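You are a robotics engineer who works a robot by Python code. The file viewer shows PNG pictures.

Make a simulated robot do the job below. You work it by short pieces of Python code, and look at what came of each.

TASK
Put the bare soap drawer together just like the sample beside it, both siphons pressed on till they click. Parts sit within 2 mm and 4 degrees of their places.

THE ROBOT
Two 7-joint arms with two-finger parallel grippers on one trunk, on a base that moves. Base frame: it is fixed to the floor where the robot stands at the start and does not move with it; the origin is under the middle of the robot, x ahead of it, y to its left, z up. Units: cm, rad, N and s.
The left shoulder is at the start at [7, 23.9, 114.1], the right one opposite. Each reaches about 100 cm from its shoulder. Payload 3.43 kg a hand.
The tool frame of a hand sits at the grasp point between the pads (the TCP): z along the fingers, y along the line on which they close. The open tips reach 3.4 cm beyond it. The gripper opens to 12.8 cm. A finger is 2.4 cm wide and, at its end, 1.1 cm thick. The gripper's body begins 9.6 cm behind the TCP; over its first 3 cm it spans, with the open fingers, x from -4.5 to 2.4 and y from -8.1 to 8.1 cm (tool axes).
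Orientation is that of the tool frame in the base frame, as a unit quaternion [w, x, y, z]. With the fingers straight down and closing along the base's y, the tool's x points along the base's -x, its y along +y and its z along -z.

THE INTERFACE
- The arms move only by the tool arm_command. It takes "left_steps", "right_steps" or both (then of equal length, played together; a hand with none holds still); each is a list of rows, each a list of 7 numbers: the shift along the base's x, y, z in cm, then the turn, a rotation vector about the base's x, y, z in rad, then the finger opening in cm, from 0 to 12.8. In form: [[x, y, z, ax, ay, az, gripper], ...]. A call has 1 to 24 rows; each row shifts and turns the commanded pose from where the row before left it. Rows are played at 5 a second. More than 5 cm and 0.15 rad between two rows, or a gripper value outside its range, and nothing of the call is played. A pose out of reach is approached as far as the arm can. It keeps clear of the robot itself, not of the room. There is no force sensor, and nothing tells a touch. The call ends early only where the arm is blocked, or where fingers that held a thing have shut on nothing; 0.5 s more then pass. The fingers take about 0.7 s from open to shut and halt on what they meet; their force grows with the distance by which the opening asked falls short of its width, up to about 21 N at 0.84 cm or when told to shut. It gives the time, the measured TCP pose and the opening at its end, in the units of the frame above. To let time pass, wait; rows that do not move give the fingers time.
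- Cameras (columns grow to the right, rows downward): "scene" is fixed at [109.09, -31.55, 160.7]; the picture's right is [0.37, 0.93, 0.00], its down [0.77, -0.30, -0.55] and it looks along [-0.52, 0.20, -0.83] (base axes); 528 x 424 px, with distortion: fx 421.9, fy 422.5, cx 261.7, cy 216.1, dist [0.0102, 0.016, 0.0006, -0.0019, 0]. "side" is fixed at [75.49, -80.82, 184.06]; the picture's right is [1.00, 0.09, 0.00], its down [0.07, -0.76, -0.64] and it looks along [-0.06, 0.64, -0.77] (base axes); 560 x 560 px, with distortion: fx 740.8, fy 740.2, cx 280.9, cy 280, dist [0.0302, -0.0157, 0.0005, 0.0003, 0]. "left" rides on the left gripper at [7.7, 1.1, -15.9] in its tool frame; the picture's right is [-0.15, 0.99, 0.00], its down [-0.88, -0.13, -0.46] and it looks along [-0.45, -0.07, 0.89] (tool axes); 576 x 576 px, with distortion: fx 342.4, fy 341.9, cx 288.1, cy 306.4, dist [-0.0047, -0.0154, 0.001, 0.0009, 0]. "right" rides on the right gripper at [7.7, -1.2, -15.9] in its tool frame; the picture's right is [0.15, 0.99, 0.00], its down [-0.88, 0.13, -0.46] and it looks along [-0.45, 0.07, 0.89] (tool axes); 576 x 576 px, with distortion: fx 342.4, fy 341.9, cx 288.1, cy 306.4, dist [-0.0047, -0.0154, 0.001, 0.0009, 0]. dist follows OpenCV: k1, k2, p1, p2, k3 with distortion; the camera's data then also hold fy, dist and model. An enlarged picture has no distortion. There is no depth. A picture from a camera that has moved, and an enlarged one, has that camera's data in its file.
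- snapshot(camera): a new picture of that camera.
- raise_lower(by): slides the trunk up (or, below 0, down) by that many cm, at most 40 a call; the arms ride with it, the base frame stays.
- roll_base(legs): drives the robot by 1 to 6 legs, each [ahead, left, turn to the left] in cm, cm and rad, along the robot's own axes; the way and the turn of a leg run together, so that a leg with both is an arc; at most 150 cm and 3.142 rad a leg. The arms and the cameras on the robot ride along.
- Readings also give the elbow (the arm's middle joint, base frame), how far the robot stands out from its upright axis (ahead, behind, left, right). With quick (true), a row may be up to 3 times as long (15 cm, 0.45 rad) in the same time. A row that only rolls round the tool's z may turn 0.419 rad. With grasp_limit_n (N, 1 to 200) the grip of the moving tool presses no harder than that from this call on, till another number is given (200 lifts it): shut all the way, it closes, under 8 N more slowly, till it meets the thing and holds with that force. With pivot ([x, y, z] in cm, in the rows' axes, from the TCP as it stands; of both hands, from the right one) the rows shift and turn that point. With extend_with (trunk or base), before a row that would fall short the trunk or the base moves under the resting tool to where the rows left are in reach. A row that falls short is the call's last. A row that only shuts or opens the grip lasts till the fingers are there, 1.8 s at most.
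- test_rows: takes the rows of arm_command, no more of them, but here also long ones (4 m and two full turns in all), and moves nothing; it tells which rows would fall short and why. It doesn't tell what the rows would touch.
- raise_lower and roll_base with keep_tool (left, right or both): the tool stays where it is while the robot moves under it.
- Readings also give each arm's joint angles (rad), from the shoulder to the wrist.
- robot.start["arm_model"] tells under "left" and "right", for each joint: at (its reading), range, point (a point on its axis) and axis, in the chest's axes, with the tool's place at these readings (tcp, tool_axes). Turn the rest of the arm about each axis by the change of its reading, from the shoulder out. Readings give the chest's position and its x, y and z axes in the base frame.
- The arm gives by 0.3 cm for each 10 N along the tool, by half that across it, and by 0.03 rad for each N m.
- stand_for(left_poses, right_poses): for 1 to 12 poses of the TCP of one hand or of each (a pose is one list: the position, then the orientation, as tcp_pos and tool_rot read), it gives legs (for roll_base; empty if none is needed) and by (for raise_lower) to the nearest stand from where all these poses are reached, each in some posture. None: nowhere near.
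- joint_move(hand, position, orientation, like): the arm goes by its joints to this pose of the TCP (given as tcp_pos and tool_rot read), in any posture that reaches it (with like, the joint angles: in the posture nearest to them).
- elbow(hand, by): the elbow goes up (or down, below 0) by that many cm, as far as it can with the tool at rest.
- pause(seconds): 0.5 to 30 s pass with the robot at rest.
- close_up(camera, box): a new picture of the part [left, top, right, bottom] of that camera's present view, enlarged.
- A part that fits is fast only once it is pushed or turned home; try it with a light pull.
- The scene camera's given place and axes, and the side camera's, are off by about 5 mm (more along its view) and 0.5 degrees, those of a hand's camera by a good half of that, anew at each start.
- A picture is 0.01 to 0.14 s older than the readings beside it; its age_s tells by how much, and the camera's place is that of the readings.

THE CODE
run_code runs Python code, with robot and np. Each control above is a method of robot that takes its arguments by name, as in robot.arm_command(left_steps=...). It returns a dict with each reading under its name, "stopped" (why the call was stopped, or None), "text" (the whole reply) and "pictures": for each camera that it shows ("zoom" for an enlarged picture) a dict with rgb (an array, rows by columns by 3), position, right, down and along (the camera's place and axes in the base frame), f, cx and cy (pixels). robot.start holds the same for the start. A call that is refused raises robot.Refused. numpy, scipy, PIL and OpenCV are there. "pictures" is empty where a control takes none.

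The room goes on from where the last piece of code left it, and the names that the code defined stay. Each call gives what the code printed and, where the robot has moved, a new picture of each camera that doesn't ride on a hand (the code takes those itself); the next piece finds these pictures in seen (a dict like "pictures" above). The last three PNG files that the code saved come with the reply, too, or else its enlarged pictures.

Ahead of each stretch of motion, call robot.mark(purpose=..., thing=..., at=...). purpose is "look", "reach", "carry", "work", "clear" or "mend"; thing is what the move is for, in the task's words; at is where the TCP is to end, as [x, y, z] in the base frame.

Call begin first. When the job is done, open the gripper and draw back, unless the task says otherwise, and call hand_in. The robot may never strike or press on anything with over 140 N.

Request:
begin()

```text
The code runs in /workdir/runs/start0.
time: 0.0
left_tcp_pos: [50.19, 14.45, 109.06]
left_tool_rot: [0.0, 0.0, 1.0, 0.0]
left_opening: 12.79
left_joint angles: [1.628, 0.564, -1.089, 1.997, -1.299, 2.009, -1.635]
left_elbow: [44.65, 44.45, 117.83]
right_tcp_pos: [50.56, -33.05, 104.68]
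right_tool_rot: [-0.001, -0.001, 1.0, 0.0]
right_opening: 12.83
right_joint angles: [1.487, 0.986, -1.028, 2.04, -1.391, 2.011, -2.059]
right_elbow: [33.03, -58.11, 113.56]
trunk travel left (down, up): [-62.1, 31.9]
robot x, y, heading: [-0.3, 0.05, 0.001]
stands out: [56.0, 29.9, 52.4, 66.5]
chest position: [0.5, -0.06, 114.01]
chest axes: [[1.0, 0.0, -0.004], [0.0, 1.0, 0.0007], [0.004, -0.0007, 1.0]]
at 0 s; pictures: scene, side
```

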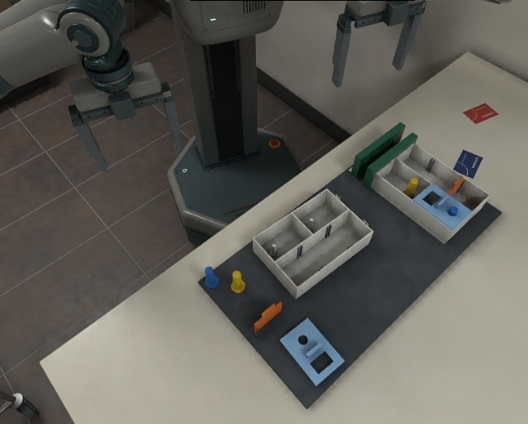

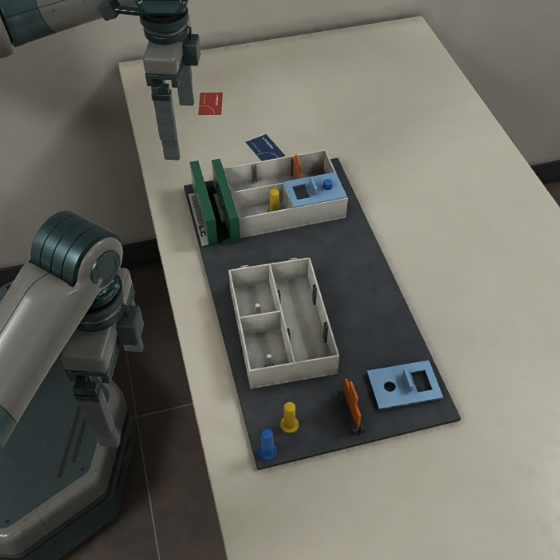

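```python
print(robot.start.keys())
print(robot.start['arm_model'])
from PIL import Image
def save(p,name):
    Image.fromarray(np.asarray(p['rgb']).astype(np.uint8)).save(name)
Z={}
def cu(cam,box,name):
    r=robot.close_up(camera=cam,box=box)
    p=r['pictures']['zoom']
    Z[name]=p
    save(p,name+'.png')
    print(name,p['rgb'].shape,{k:v for k,v in p.items() if k!='rgb'})
    return p
cu('side',[175,110,365,300],'s_sample')
cu('scene',[340,100,510,270],'c_sample')
cu('side',[210,245,360,395],'s_bare')
print({k:v for k,v in robot.start['pictures']['side'].items() if k!='rgb'})
```

```text
dict_keys(['stopped', 'text', 'time', 'left_tcp_pos', 'left_tool_rot', 'left_opening', 'left_joint angles', 'left_elbow', 'right_tcp_pos', 'right_tool_rot', 'right_opening', 'right_joint angles', 'right_elbow', 'trunk travel left (down, up)', 'robot x, y, heading', 'stands out', 'chest position', 'chest axes', 'pictures', 'arm_model'])
{'left': {'at': [1.62769, 0.56392, -1.08996, 1.99753, -1.29852, 2.00957, -1.63555], 'range': [[-1.15192, 2.96706], [-0.40143, 2.56563], [-2.56563, 2.56563], [0.03491, 2.51327], [-2.86234, 2.86234], [-2.00713, 2.00713], [-3.00197, 3.00197]], 'point': [[6.55, 16.41, 0.05], [6.55, 24.03, 0.04], [17.39, 30.9, 0.7], [44.14, 44.48, 3.84], [47.85, 35.33, 9.24], [49.13, 14.66, 18.99], [49.16, 14.66, 13.49]], 'axis': [[0.0, -1.0, 0.0007], [-0.0609, 0.0007, 0.9981], [-0.8436, -0.5345, -0.0511], [0.3007, -0.3916, -0.8696], [-0.0558, 0.903, -0.4259], [0.9979, 0.0648, 0.0066], [-0.0067, 0.0008, 1.0]], 'slides': [False, False, False, False, False, False, False], 'tcp': [49.28, 14.64, -4.61], 'tool_axes': [[-1.0, -0.0001, -0.0067], [-0.0001, 1.0, -0.0008], [0.0067, -0.0008, -1.0]]}, 'right': {'at': [1.48615, 0.98611, -1.02782, 2.04081, -1.3912, 2.0101, -2.06019],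 'range': [[-1.15192, 2.96706], [-0.40143, 2.56563], [-2.56563, 2.56563], [0.03491, 2.51327], [-2.86234, 2.86234], [-2.00713, 2.00713], [-3.00197, 3.00197]], 'point': [[6.55, -16.25, 0.07], [6.55, -23.86, 0.08], [13.62, -34.58, -0.48], [32.57, -58.04, -0.31], [39.84, -51.16, 4.85], [49.5, -32.87, 14.63], [49.54, -32.87, 9.13]], 'axis': [[0.0, -1.0, 0.0007], [-0.0805, -0.0007, -0.9968], [0.5501, -0.8339, -0.0438], [-0.3606, -0.2846, 0.8883], [0.4223, 0.7993, 0.4275], [-0.8827, 0.4699, -0.0066], [0.007, -0.0009, -1.0]], 'slides': [False, False, False, False, False, False, False], 'tcp': [49.67, -32.89, -8.97], 'tool_axes': [[-1.0, -0.0003, -0.007], [-0.0003, 1.0, -0.0009], [0.007, -0.0009, -1.0]]}}
s_sample (560, 560, 3) {'position': array([ 75.49, -80.82, 184.06]), 'right': array([0.996 , 0.0892, 0.    ]), 'down': array([ 0.0685, -0.7644, -0.6411]), 'along': array([-0.0572,  0.6385, -0.7675]), 'f': 2184.4, 'cx': 312.1, 'cy': 501.0, 'age_s': 0.044}
c_sample (425, 528, 3) {'position': array([109.09, -31.55, 160.7 ]), 'right': array([0.3653, 0.9309, 0.    ]), 'down': array([ 0.7745, -0.304 , -0.5548]), 'along': array([-0.5164,  0.2027, -0.832 ]), 'f': 1056.2, 'cx': -140.6, 'cy': 290.1, 'age_s': 0.057}
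s_bare (560, 560, 3) {'position': array([ 75.49, -80.82, 184.06]), 'right': array([0.996 , 0.0892, 0.    ]), 'down': array([ 0.0685, -0.7644, -0.6411]), 'along': array([-0.0572,  0.6385, -0.7675]), 'f': 2765.6, 'cx': 264.7, 'cy': 130.8, 'age_s': 0.044}
{'position': array([ 75.49, -80.82, 184.06]), 'right': array([0.996 , 0.0892, 0.    ]), 'down': array([ 0.0685, -0.7644, -0.6411]), 'along': array([-0.0572,  0.6385, -0.7675]), 'f': 740.8, 'cx': 280.9, 'cy': 280.0, 'fy': 740.2, 'dist': array([ 0.0302, -0.0157,  0.0005,  0.0003,  0.    ]), 'model': 'radial', 'age_s': 0.044}
at 0 s; pictures: s_sample.png, c_sample.png, s_bare.png
```

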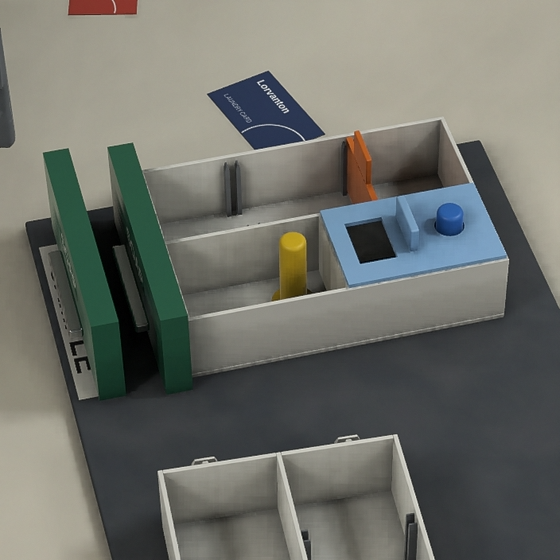

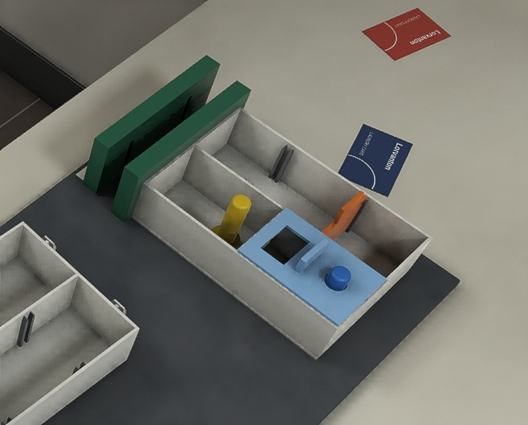

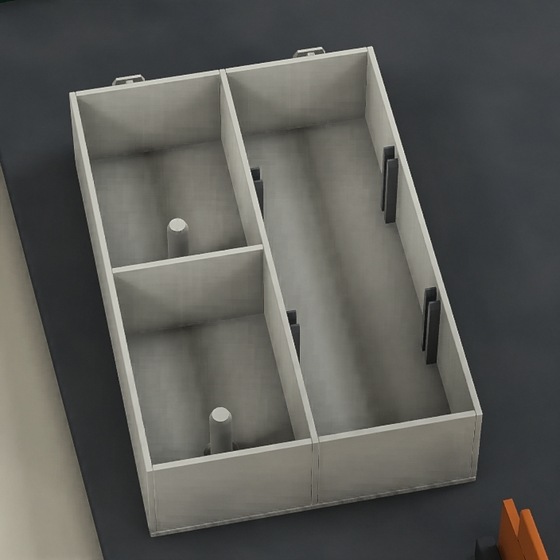

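```python
cu('side',[175,150,275,250],'s_green')
cu('scene',[345,115,425,195],'c_green')
cu('scene',[245,180,380,300],'c_bare')
```

```text
s_green (560, 560, 3) {'position': array([ 75.49, -80.82, 184.06]), 'right': array([0.996 , 0.0892, 0.    ]), 'down': array([ 0.0685, -0.7644, -0.6411]), 'along': array([-0.0572,  0.6385, -0.7675]), 'f': 4149.4, 'cx': 592.9, 'cy': 728.1, 'age_s': 0.044}
c_green (425, 528, 3) {'position': array([109.09, -31.55, 160.7 ]), 'right': array([0.3653, 0.9309, 0.    ]), 'down': array([ 0.7745, -0.304 , -0.5548]), 'along': array([-0.5164,  0.2027, -0.832 ]), 'f': 2244.7, 'cx': -392.4, 'cy': 537.1, 'age_s': 0.057}
c_bare (425, 528, 3) {'position': array([109.09, -31.55, 160.7 ]), 'right': array([0.3653, 0.9309, 0.    ]), 'down': array([ 0.7745, -0.304 , -0.5548]), 'along': array([-0.5164,  0.2027, -0.832 ]), 'f': 1497.0, 'cx': 83.4, 'cy': 127.9, 'age_s': 0.057}
at 0 s; pictures: s_green.png, c_green.png, c_bare.png
```

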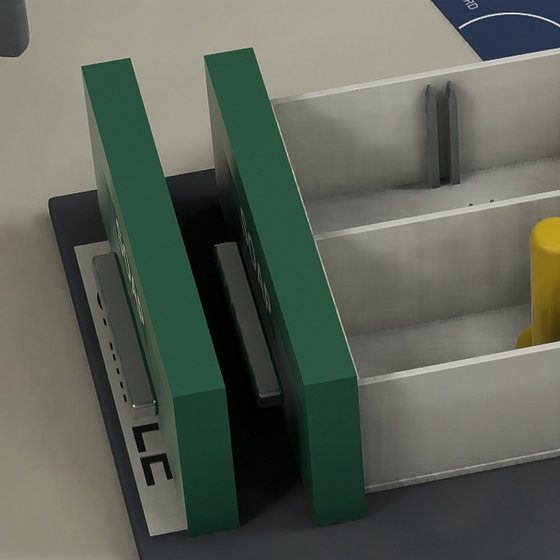

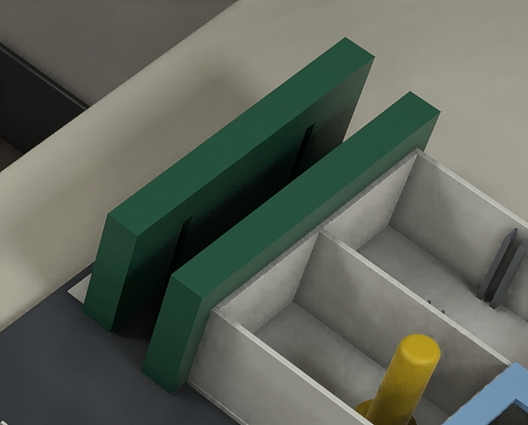

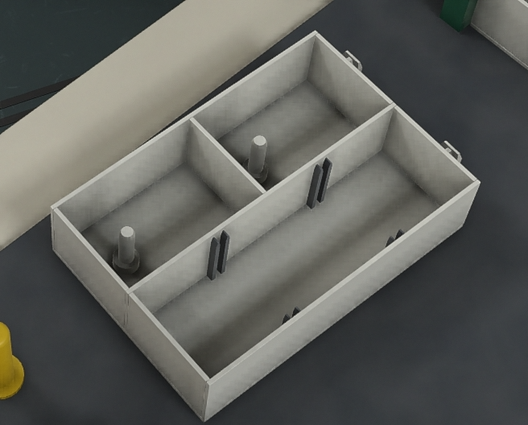

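```python
cu('side',[245,370,375,475],'s_parts')
cu('side',[335,340,455,450],'s_cover')
cu('scene',[195,255,350,395],'c_parts')
```

```text
s_parts (560, 560, 3) {'position': array([ 75.49, -80.82, 184.06]), 'right': array([0.996 , 0.0892, 0.    ]), 'down': array([ 0.0685, -0.7644, -0.6411]), 'along': array([-0.0572,  0.6385, -0.7675]), 'f': 3194.8, 'cx': 154.5, 'cy': -333.9, 'age_s': 0.044}
s_cover (560, 560, 3) {'position': array([ 75.49, -80.82, 184.06]), 'right': array([0.996 , 0.0892, 0.    ]), 'down': array([ 0.0685, -0.7644, -0.6411]), 'along': array([-0.0572,  0.6385, -0.7675]), 'f': 3464.8, 'cx': -252.7, 'cy': -257.2, 'age_s': 0.044}
c_parts (425, 528, 3) {'position': array([109.09, -31.55, 160.7 ]), 'right': array([0.3653, 0.9309, 0.    ]), 'down': array([ 0.7745, -0.304 , -0.5548]), 'along': array([-0.5164,  0.2027, -0.832 ]), 'f': 1286.3, 'cx': 230.7, 'cy': -118.3, 'age_s': 0.057}
at 0 s; pictures: s_parts.png, s_cover.png, c_parts.png
```

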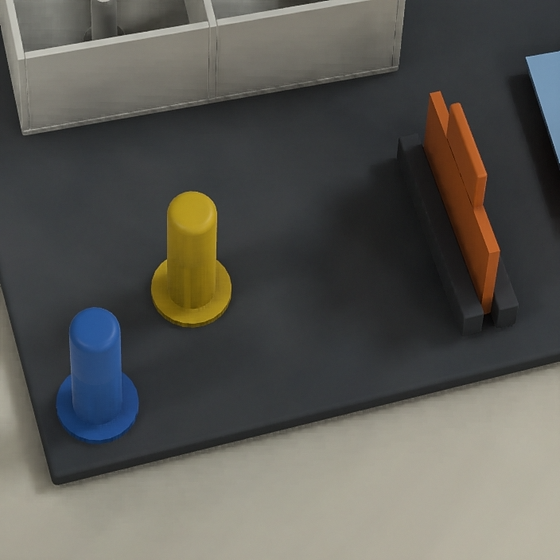

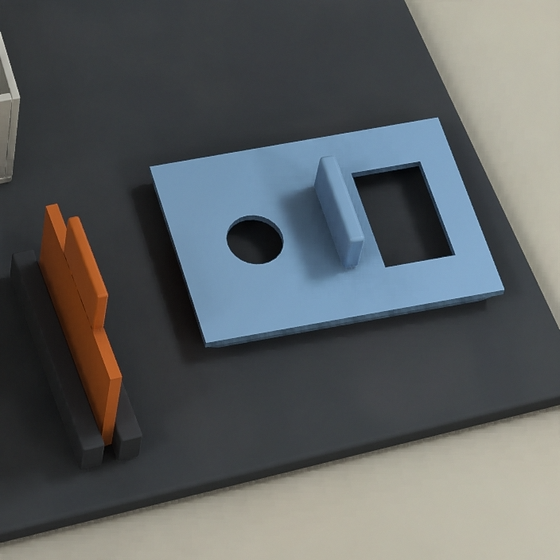

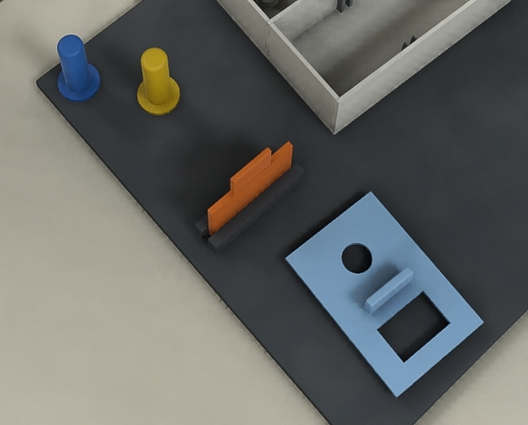

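```python
def snap(cam,name):
    r=robot.snapshot(camera=cam)
    p=r['pictures'][cam]
    Z[name]=p
    save(p,name+'.png')
    print(name,p['rgb'].shape,{k:v for k,v in p.items() if k!='rgb'})
    return p
snap('left','l0');snap('right','r0');
```

```text
l0 (576, 576, 3) {'position': array([ 42.49,  15.69, 124.93]), 'right': array([1.481e-01, 9.889e-01, 6.000e-04]), 'down': array([ 0.8804, -0.132 ,  0.4556]), 'along': array([ 0.4506, -0.067 , -0.8902]), 'f': 342.4, 'cx': 288.1, 'cy': 306.4, 'fy': 341.9, 'dist': array([-0.0047, -0.0154,  0.001 ,  0.0009,  0.    ]), 'model': 'radial', 'age_s': 0.039}
r0 (576, 576, 3) {'position': array([ 42.68, -34.14, 120.55]), 'right': array([-0.1471,  0.9891,  0.0011]), 'down': array([0.8808, 0.1304, 0.4551]), 'along': array([ 0.4499,  0.068 , -0.8905]), 'f': 342.4, 'cx': 288.1, 'cy': 306.4, 'fy': 341.9, 'dist': array([-0.0047, -0.0154,  0.001 ,  0.0009,  0.    ]), 'model': 'radial', 'age_s': 0.045}
at 0 s; pictures: l0.png, r0.png
```

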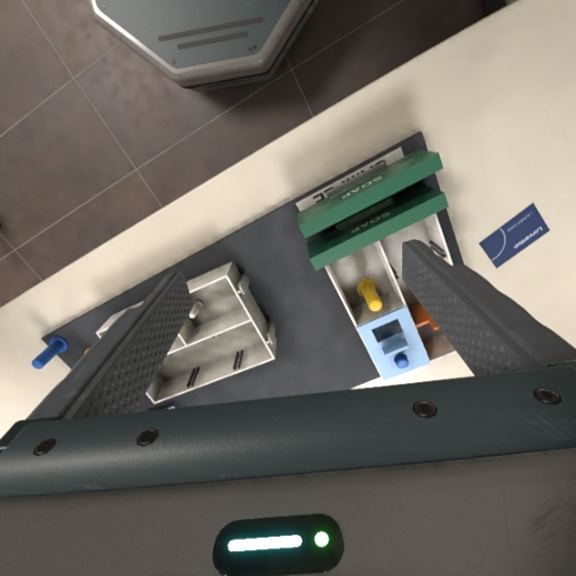

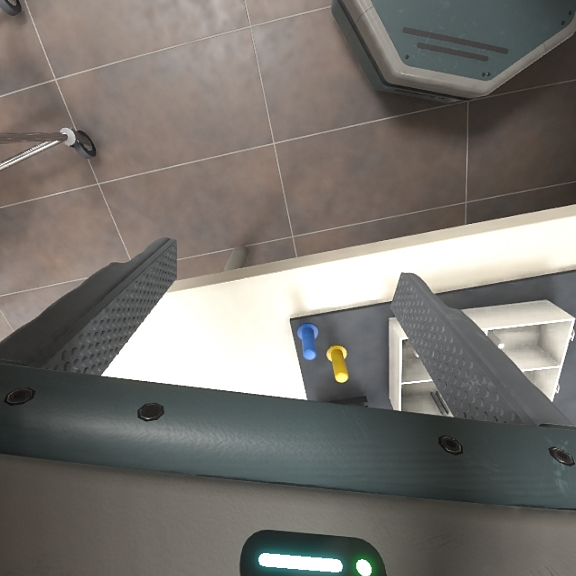

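```python
cu('left',[285,130,455,300],'l_green')
cu('left',[310,230,470,390],'l_sample')
cu('left',[135,250,295,410],'l_bare')
```

```text
l_green (576, 576, 3) {'position': array([ 42.49,  15.69, 124.93]), 'right': array([1.481e-01, 9.889e-01, 6.000e-04]), 'down': array([ 0.8804, -0.132 ,  0.4556]), 'along': array([ 0.4506, -0.067 , -0.8902]), 'f': 1149.4, 'cx': 11.5, 'cy': 597.3, 'age_s': 0.039}
l_sample (576, 576, 3) {'position': array([ 42.49,  15.69, 124.93]), 'right': array([1.481e-01, 9.889e-01, 6.000e-04]), 'down': array([ 0.8804, -0.132 ,  0.4556]), 'along': array([ 0.4506, -0.067 , -0.8902]), 'f': 1227.7, 'cx': -78.1, 'cy': 275.5, 'age_s': 0.039}
l_bare (576, 576, 3) {'position': array([ 42.49,  15.69, 124.93]), 'right': array([1.481e-01, 9.889e-01, 6.000e-04]), 'down': array([ 0.8804, -0.132 ,  0.4556]), 'along': array([ 0.4506, -0.067 , -0.8902]), 'f': 1227.7, 'cx': 550.9, 'cy': 203.3, 'age_s': 0.039}
at 0 s; pictures: l_green.png, l_sample.png, l_bare.png
```

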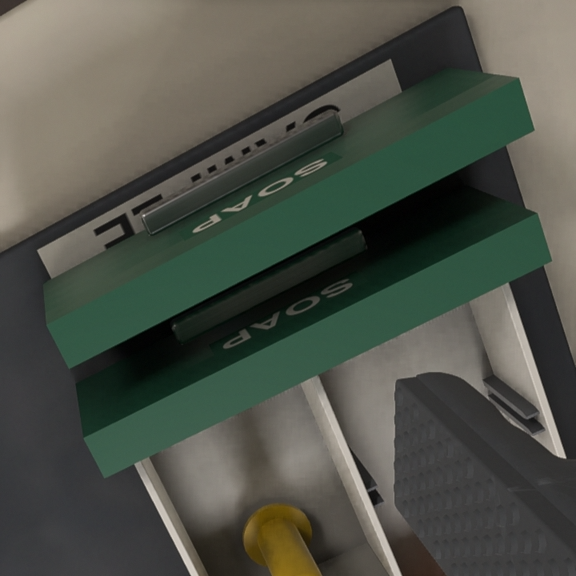

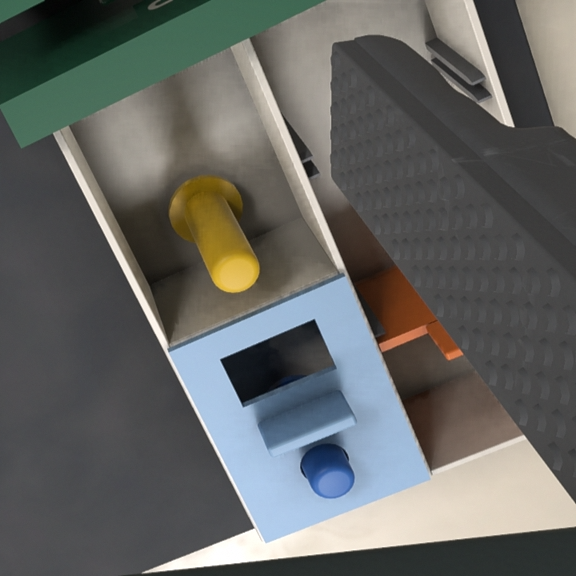

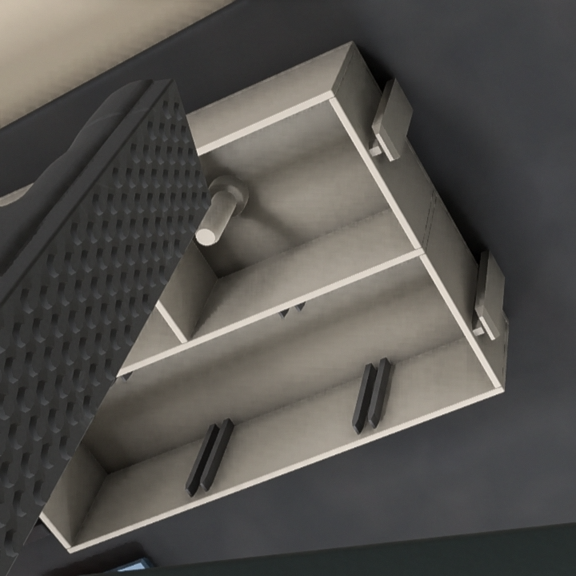

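```python
cu('right',[280,300,400,420],'r_siph')
cu('right',[456,290,576,410],'r_bare')
cu('side',[225,235,320,330],'s_rails')
```

```text
r_siph (576, 576, 3) {'position': array([ 42.68, -34.14, 120.55]), 'right': array([-0.1471,  0.9891,  0.0011]), 'down': array([0.8808, 0.1304, 0.4551]), 'along': array([ 0.4499,  0.068 , -0.8905]), 'f': 1641.3, 'cx': 39.3, 'cy': 30.9, 'age_s': 0.045}
r_bare (576, 576, 3) {'position': array([ 42.68, -34.14, 120.55]), 'right': array([-0.1471,  0.9891,  0.0011]), 'down': array([0.8808, 0.1304, 0.4551]), 'along': array([ 0.4499,  0.068 , -0.8905]), 'f': 1601.1, 'cx': -785.5, 'cy': 82.6, 'age_s': 0.045}
s_rails (560, 560, 3) {'position': array([ 75.49, -80.82, 184.06]), 'right': array([0.996 , 0.0892, 0.    ]), 'down': array([ 0.0685, -0.7644, -0.6411]), 'along': array([-0.0572,  0.6385, -0.7675]), 'f': 4365.1, 'cx': 329.5, 'cy': 265.1, 'age_s': 0.044}
at 0 s; pictures: r_siph.png, r_bare.png, s_rails.png
```

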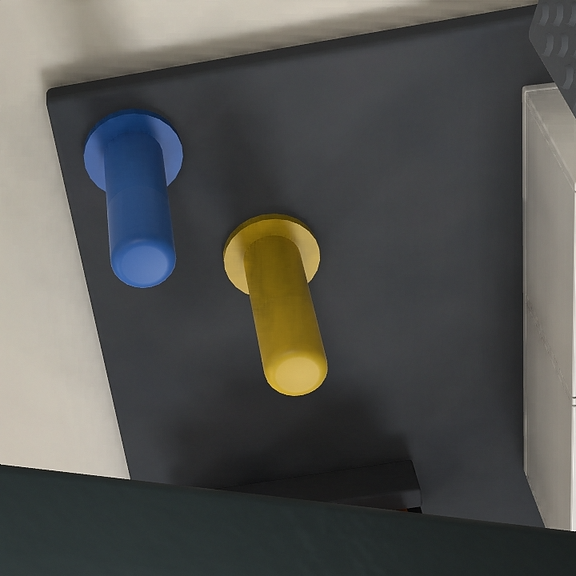

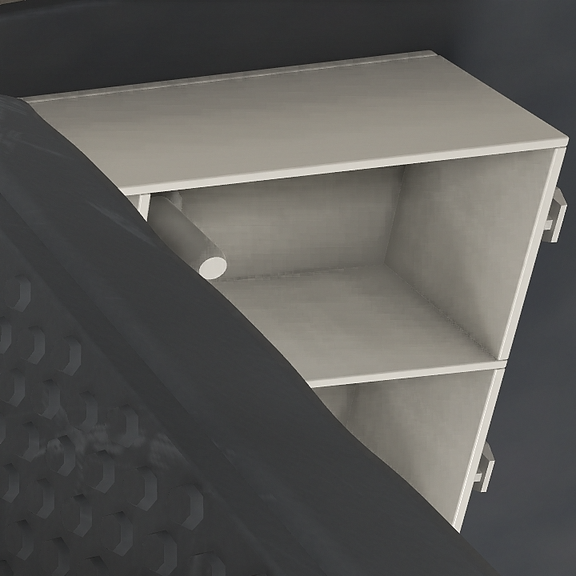

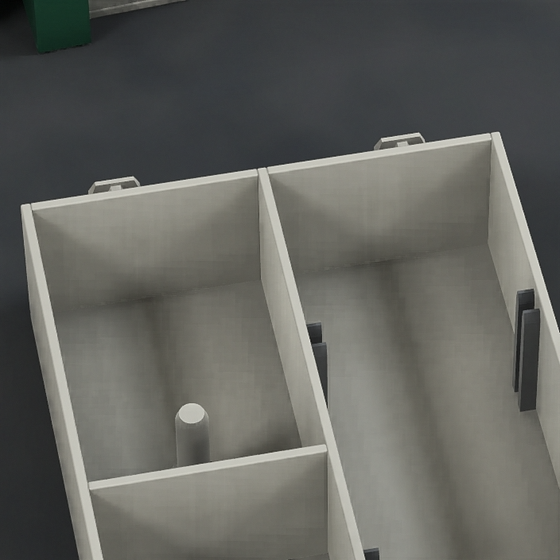

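```python
import cv2, pickle
from scipy.optimize import least_squares
from scipy.spatial.transform import Rotation as Rot
np.set_printoptions(precision=3,suppress=True,linewidth=160)
def camR(p):
    R=np.array([p['right'],p['down'],p['along']],float)
    U,S,Vt=np.linalg.svd(R); return U@Vt
def ray(p,uv):
    if 'dist' in p:
        K=np.array([[p['f'],0,p['cx']],[0,p['fy'],p['cy']],[0,0,1]])
        x=cv2.undistortPoints(np.array([[uv]],float),K,np.array(p['dist']))[0,0]
    else: x=np.array([(uv[0]-p['cx'])/p['f'],(uv[1]-p['cy'])/p['f']])
    d=camR(p).T@np.array([x[0],x[1],1.]); return np.array(p['position'],float),d/np.linalg.norm(d)
def proj(p,X):
    X=np.atleast_2d(X); c=(X-p['position'])@camR(p).T
    x=c[:,0]/c[:,2]; y=c[:,1]/c[:,2]
    if 'dist' in p:
        k1,k2,p1,p2,k3=p['dist']; r2=x*x+y*y; s=1+k1*r2+k2*r2*r2+k3*r2**3
        x,y=x*s+2*p1*x*y+p2*(r2+2*x*x),y*s+p1*(r2+2*y*y)+2*p2*x*y
    return np.stack([p['f']*x+p['cx'],p.get('fy',p['f'])*y+p['cy']],1)
def tri(obs,ZZ=None):
    ZZ=ZZ or Z
    A=np.zeros((3,3));b=np.zeros(3);rs=[]
    for n,uv in obs.items():
        o,d=ray(ZZ[n],uv);M=np.eye(3)-np.outer(d,d);A+=M;b+=M@o;rs.append((o,M))
    X=np.linalg.solve(A,b)
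    return X,np.array([np.linalg.norm(M@(X-o)) for o,M in rs])
def onz(p,uv,z):
    o,d=ray(p,uv);return o+d*(z-o[2])/d[2]
O={
'b_FL':{'s_bare':(70,93),'c_bare':(316,31),'l_bare':(331,92),'r_bare':(569,138)},
'b_FR':{'s_bare':(373,46),'c_bare':(480,182),'l_bare':(504,390)},
'b_BL':{'s_bare':(147,467),'c_bare':(51,208),'r_siph':(574,184)},
'b_BR':{'s_bare':(482,414),'c_bare':(208,384),'l_bare':(70,553),'s_cover':(20,97),'c_parts':(338,100)},
'b_BRbot':{'s_bare':(476,481),'c_bare':(205,421)},
'postF':{'s_bare':(177.5,225),'c_bare':(260,141),'l_bare':(205,237),'r_bare':(212.5,268)},
'postB':{'s_bare':(221,414),'c_bare':(127,232)},
'blue_top':{'s_parts':(95,326),'c_parts':(70,44),'r_siph':(143,265)},
'yel_top':{'s_parts':(192,210),'c_parts':(154,58),'r_siph':(297,374)},
'g_1':{'s_green':(81,67),'c_green':(346,37),'l_green':(520,78)},
'g_2':{'s_green':(130,58),'c_green':(375,56),'l_green':(535,129)},
'g_3':{'s_green':(174,396),'c_green':(108,213),'l_green':(48,322)},
'g_4':{'s_green':(226,388),'c_green':(136,237),'l_green':(70,369)},
'g_3b':{'s_green':(189,537),'c_green':(83,311)},
'sg_1':{'s_green':(204,56),'c_green':(410,91),'l_green':(537,213)},
'sg_2':{'s_green':(252,48),'c_green':(440,111),'l_green':(552,260)},
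'sg_3':{'s_green':(304,385),'c_green':(172,274),'l_green':(84,436)},
'sg_4':{'s_green':(357,376),'c_green':(201,298),'l_green':(105,478)},
'cov1':{'s_cover':(150,167),'c_parts':(371,192)},
'cov2':{'s_cover':(438,118),'c_parts':(483,322)},
'cov3':{'s_cover':(504,290),'c_parts':(396,397)},
'cov4':{'s_cover':(205,344),'c_parts':(285,259)},
'sc1':{'s_sample':(320,210),'c_sample':(286,208),'l_sample':(343,275)},
'sc2':{'s_sample':(473,184),'c_sample':(387,281),'l_sample':(431,477)},
'sc3':{'s_sample':(507,255),'c_sample':(338,327),'l_sample':(264,542)},
'sc4':{'s_sample':(348,284),'c_sample':(238,250),'l_sample':(169,351)},
'div1':{'s_cover':(52,205),'c_parts':(291,143)},
'div2':{'s_cover':(115,377),'c_parts':(209,210)},
'tab1':{'s_cover':(73,217),'c_parts':(269,149)},
'tab2':{'s_cover':(101,295),'c_parts':(232,180)},
'mat':{'s_parts':(54,477),'c_parts':(37,81),'r_siph':(47,101)},
}
P={}
for k,o in O.items():
    P[k],e=tri(o);print(k,P[k],e)
```

```text
b_FL [58.345  5.136 82.279] [0.201 0.594 0.118 0.42 ]
b_FR [72.77   9.221 82.22 ] [0.437 0.389 0.14 ]
b_BL [ 64.695 -15.968  82.143] [0.43  0.506 0.095]
b_BR [ 78.941 -11.93   82.279] [0.34  0.366 0.297 0.361 0.264]
b_BRbot [ 79.127 -11.94   77.158] [0.247 0.247]
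postF [64.298 -1.641 81.156] [0.244 0.538 0.221 0.334]
postB [ 67.597 -12.27   81.361] [0.356 0.356]
blue_top [ 68.706 -27.217  82.715] [0.33  0.275 0.103]
yel_top [ 71.754 -22.245  82.759] [0.306 0.327 0.032]
g_1 [46.882 31.761 83.641] [0.367 0.464 0.145]
g_2 [48.559 32.328 83.695] [0.367 0.464 0.122]
g_3 [52.691 15.507 83.578] [0.419 0.434 0.084]
g_4 [54.447 16.028 83.598] [0.422 0.47  0.068]
g_3b [52.872 15.337 76.843] [0.393 0.393]
sg_1 [51.274 32.498 83.839] [0.382 0.47  0.115]
sg_2 [52.944 33.082 83.862] [0.367 0.47  0.13 ]
sg_3 [57.068 16.286 83.745] [0.402 0.408 0.053]
sg_4 [58.808 16.829 83.785] [0.404 0.443 0.058]
cov1 [ 84.081 -11.596  78.183] [0.319 0.319]
cov2 [94.432 -8.747 78.554] [0.279 0.279]
cov3 [ 96.471 -15.744  78.516] [0.264 0.264]
cov4 [ 86.107 -18.656  78.119] [0.311 0.311]
sc1 [66.318 28.603 82.668] [0.476 0.488 0.04 ]
sc2 [76.603 32.357 82.545] [0.448 0.484 0.044]
sc3 [79.098 25.321 82.627] [0.518 0.504 0.068]
sc4 [68.79  21.767 82.58 ] [0.474 0.483 0.037]
div1 [ 80.405 -15.993  82.098] [0.285 0.285]
div2 [ 82.694 -22.563  82.242] [0.259 0.259]
tab1 [ 81.044 -17.846  84.319] [0.317 0.317]
tab2 [ 82.062 -20.746  84.268] [0.315 0.315]
mat [ 67.411 -30.028  76.424] [0.32  0.235 0.16 ]
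at 0 s; pictures: none, as the robot has not moved
```

```python
import time
SZ={'side':(560,560),'scene':(528,424),'left':(576,576),'right':(576,576)}
F0={'side':740.8,'scene':421.9,'left':342.4,'right':342.4}
def mosaic(cam,box,name,zoom=6):
    W,H=SZ[cam]; tw,th=W/zoom,H/zoom
    l,t,r,b=box; l=max(l,0);t=max(t,0);r=min(r,W);b=min(b,H)
    nx=max(1,int(np.ceil((r-l-tw)/(tw*0.88)-1e-6))+1); ny=max(1,int(np.ceil((b-t-th)/(th*0.88)-1e-6))+1)
    xs=np.linspace(l,r-tw,nx) if nx>1 else [np.clip((l+r-tw)/2,0,W-tw)]
    ys=np.linspace(t,b-th,ny) if ny>1 else [np.clip((t+b-th)/2,0,H-th)]
    T=[robot.close_up(camera=cam,box=[int(round(x)),int(round(y)),int(round(x+tw)),int(round(y+th))])['pictures']['zoom'] for y in ys for x in xs]
    f=F0[cam]*zoom
    x0=min(-p['cx']/p['f'] for p in T);x1=max((p['rgb'].shape[1]-1-p['cx'])/p['f'] for p in T)
    y0=min(-p['cy']/p['f'] for p in T);y1=max((p['rgb'].shape[0]-1-p['cy'])/p['f'] for p in T)
    cx,cy=-x0*f,-y0*f; w,h=int((x1-x0)*f),int((y1-y0)*f)
    acc=np.zeros((h,w,3),np.float32);ws=np.zeros((h,w),np.float32)
    for p in T:
        s=f/p['f'];M=np.array([[s,0,cx-s*p['cx']],[0,s,cy-s*p['cy']]])
        hh,ww=p['rgb'].shape[:2]
        wt=np.minimum.outer(np.minimum(np.arange(hh),np.arange(hh)[::-1]),np.minimum(np.arange(ww),np.arange(ww)[::-1])).astype(np.float32)
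        wt=np.clip(wt-1,0,40)
        a=cv2.warpAffine(p['rgb'].astype(np.float32),M,(w,h),flags=cv2.INTER_CUBIC,borderMode=cv2.BORDER_REPLICATE);m=cv2.warpAffine(wt,M,(w,h))
        acc+=a*m[...,None];ws+=m
    q={k:np.array(T[0][k],float) for k in('position','right','down','along')}
    q.update(f=f,cx=cx,cy=cy,cam=cam,rgb=np.clip(acc/np.maximum(ws,1e-6)[...,None],0,255).astype(np.uint8))
    Z[name]=q; save(q,name+'.png'); return q
t0=time.time()
mosaic('side',[215,245,355,395],'S_bare')
mosaic('scene',[245,180,382,305],'C_bare')
mosaic('left',[135,250,295,410],'L_bare')
print(time.time()-t0,[Z[n]['rgb'].shape for n in('S_bare','C_bare','L_bare')])
```

```text
5.922968864440918 [(899, 839, 3), (747, 822, 3), (963, 962, 3)]
at 0 s; pictures: S_bare.png, C_bare.png, L_bare.png
```

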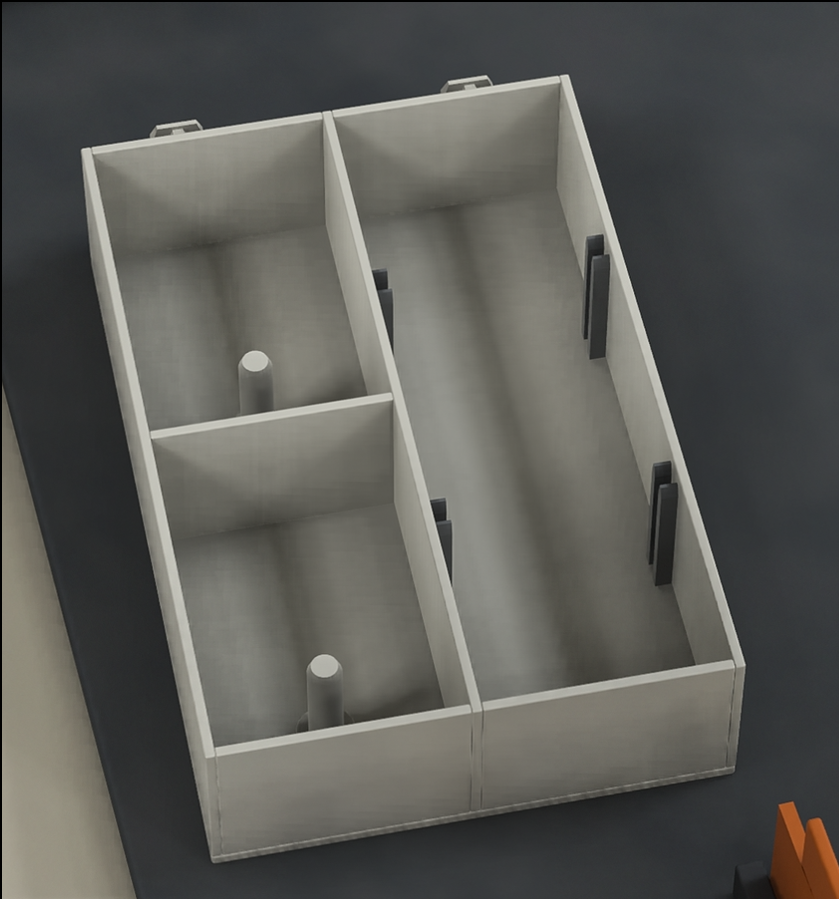

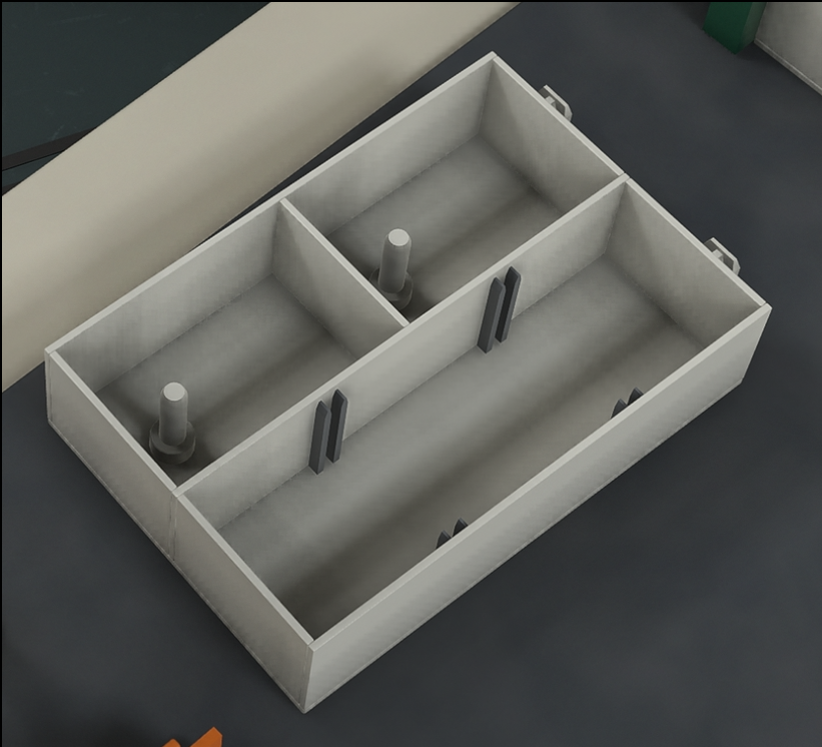

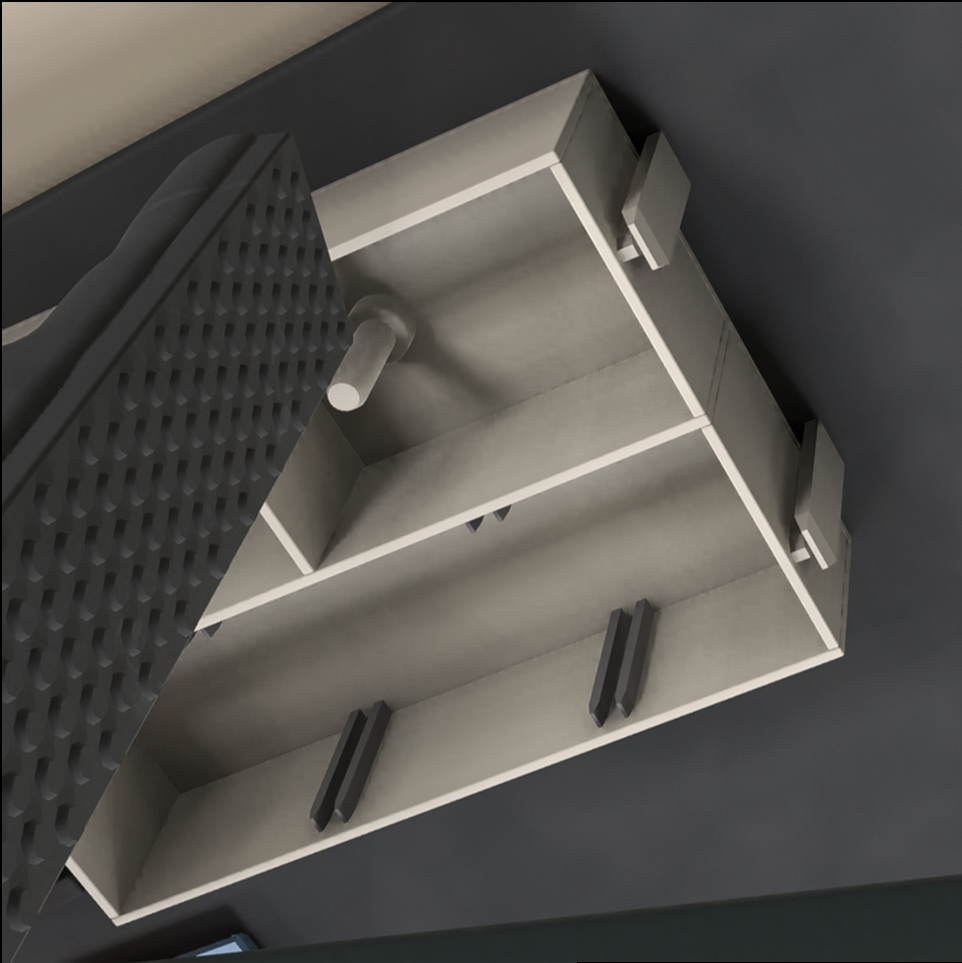

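```python
mosaic('side',[180,140,355,255],'S_samp')
mosaic('scene',[342,115,505,250],'C_samp')
mosaic('left',[290,125,465,385],'L_samp',zoom=4)
```

```text
at 0 s; pictures: S_samp.png, C_samp.png, L_samp.png
```

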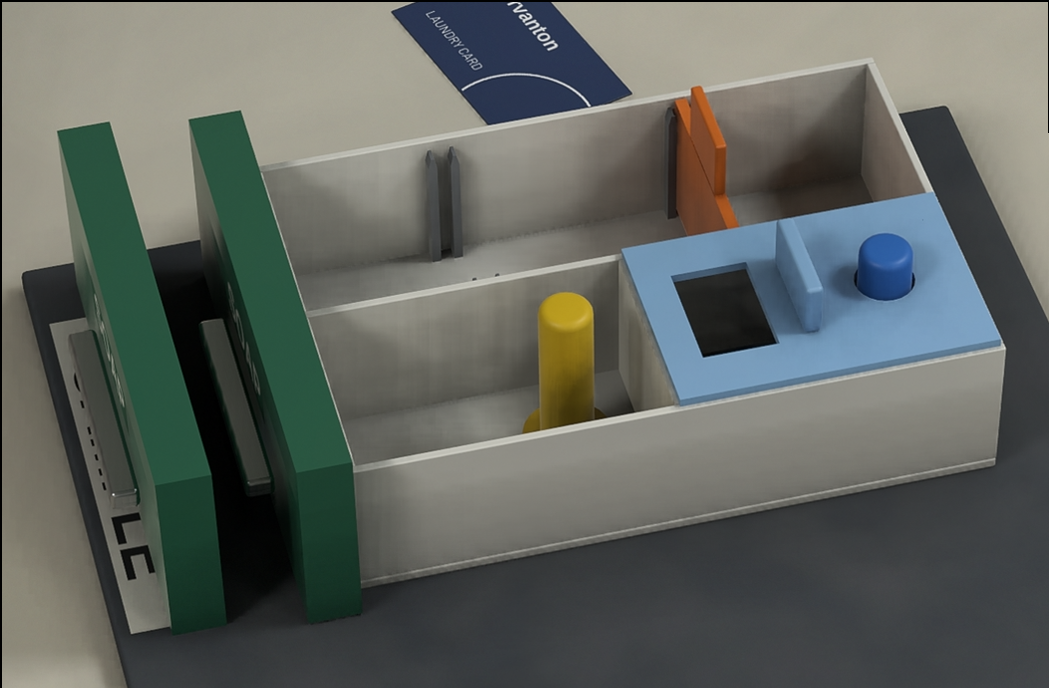

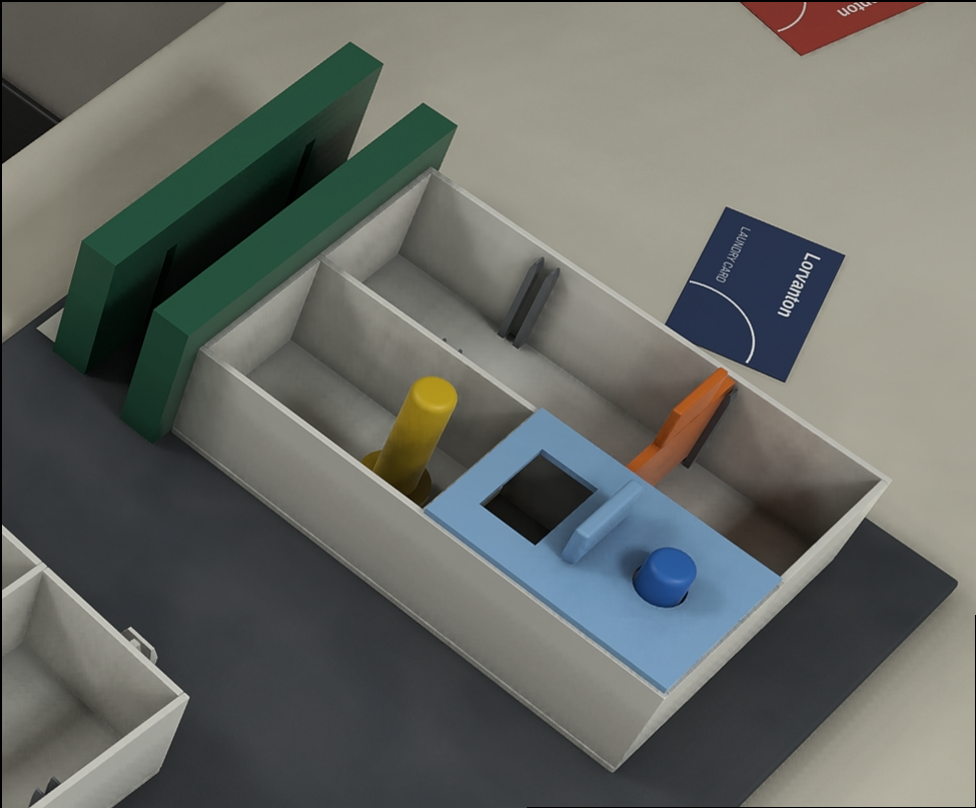

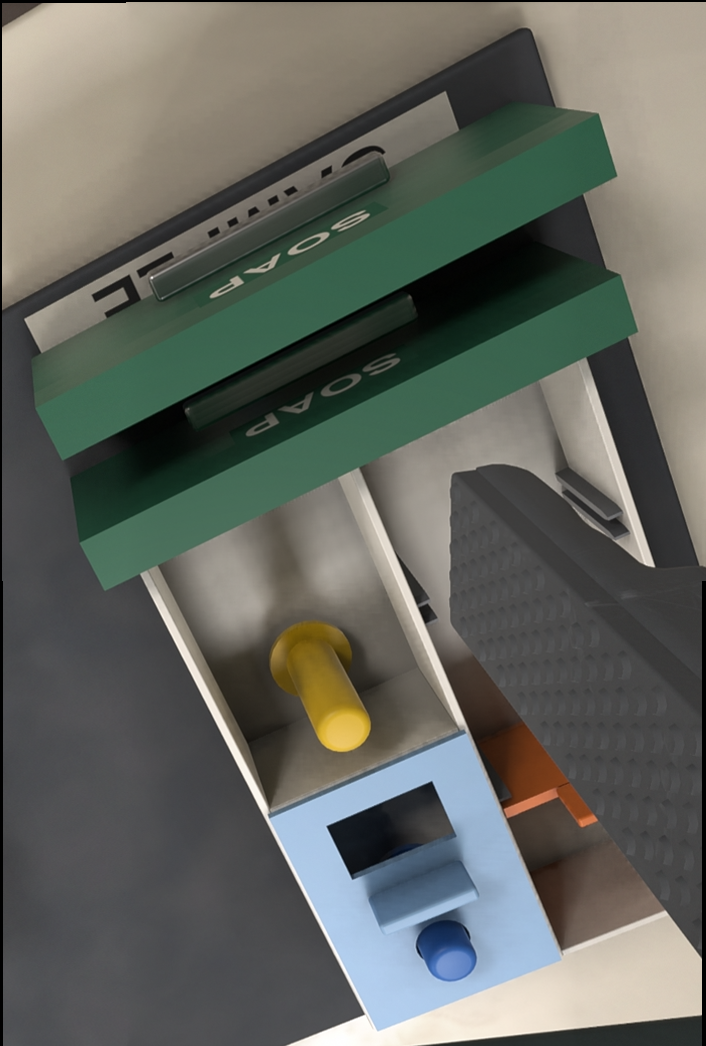

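```python
mosaic('side',[245,355,465,475],'S_parts')
mosaic('scene',[192,258,350,412],'C_parts')
mosaic('right',[280,285,576,420],'R_parts',zoom=4)
```

```text
at 0 s; pictures: S_parts.png, C_parts.png, R_parts.png
```

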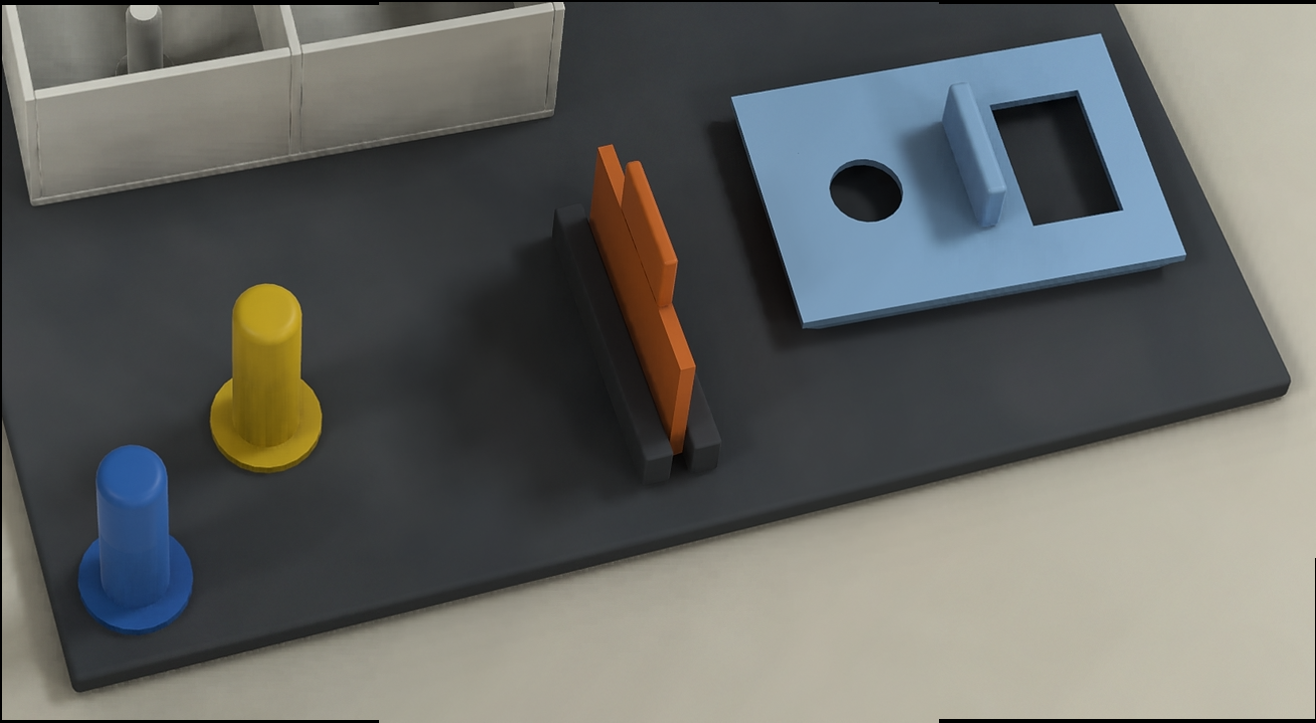

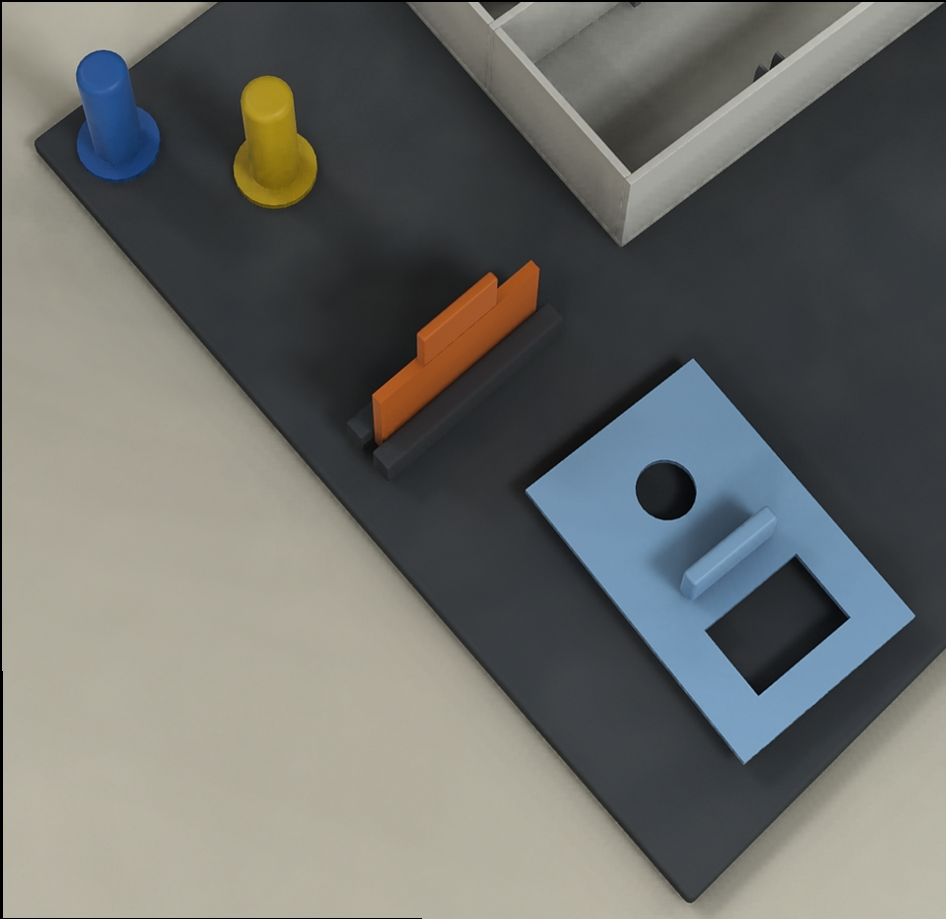

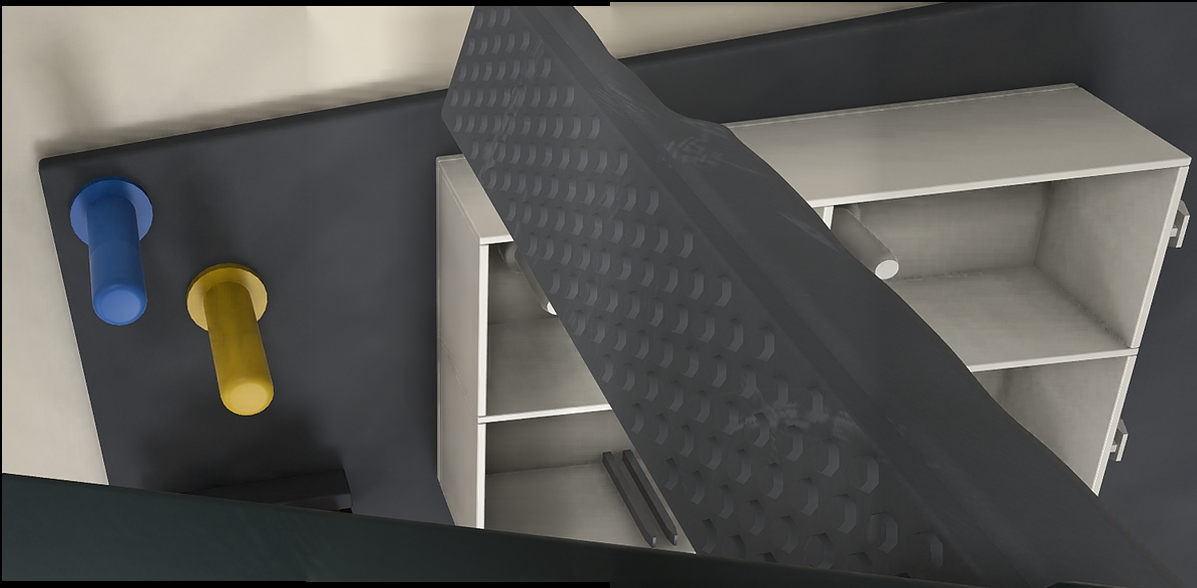

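```python
mosaic('side',[125,70,220,165],'S_lf')
mosaic('side',[60,355,155,455],'S_rf')
mosaic('scene',[70,90,195,180],'C_rf')
mosaic('scene',[325,10,425,95],'C_lf')
def sheet(ims,name):
    h=max(i.shape[0] for i in ims)
    Image.fromarray(np.hstack([np.pad(i,((0,h-i.shape[0]),(0,0),(0,0))) for i in ims])).save(name)
    print([i.shape for i in ims])
sheet([Z['S_lf']['rgb'],Z['S_rf']['rgb']],'a.png');sheet([Z['C_rf']['rgb'],Z['C_lf']['rgb']],'b.png')
```

```text
[(568, 568, 3), (598, 568, 3)]
[(537, 747, 3), (507, 598, 3)]
at 0 s; pictures: C_lf.png, a.png, b.png
```

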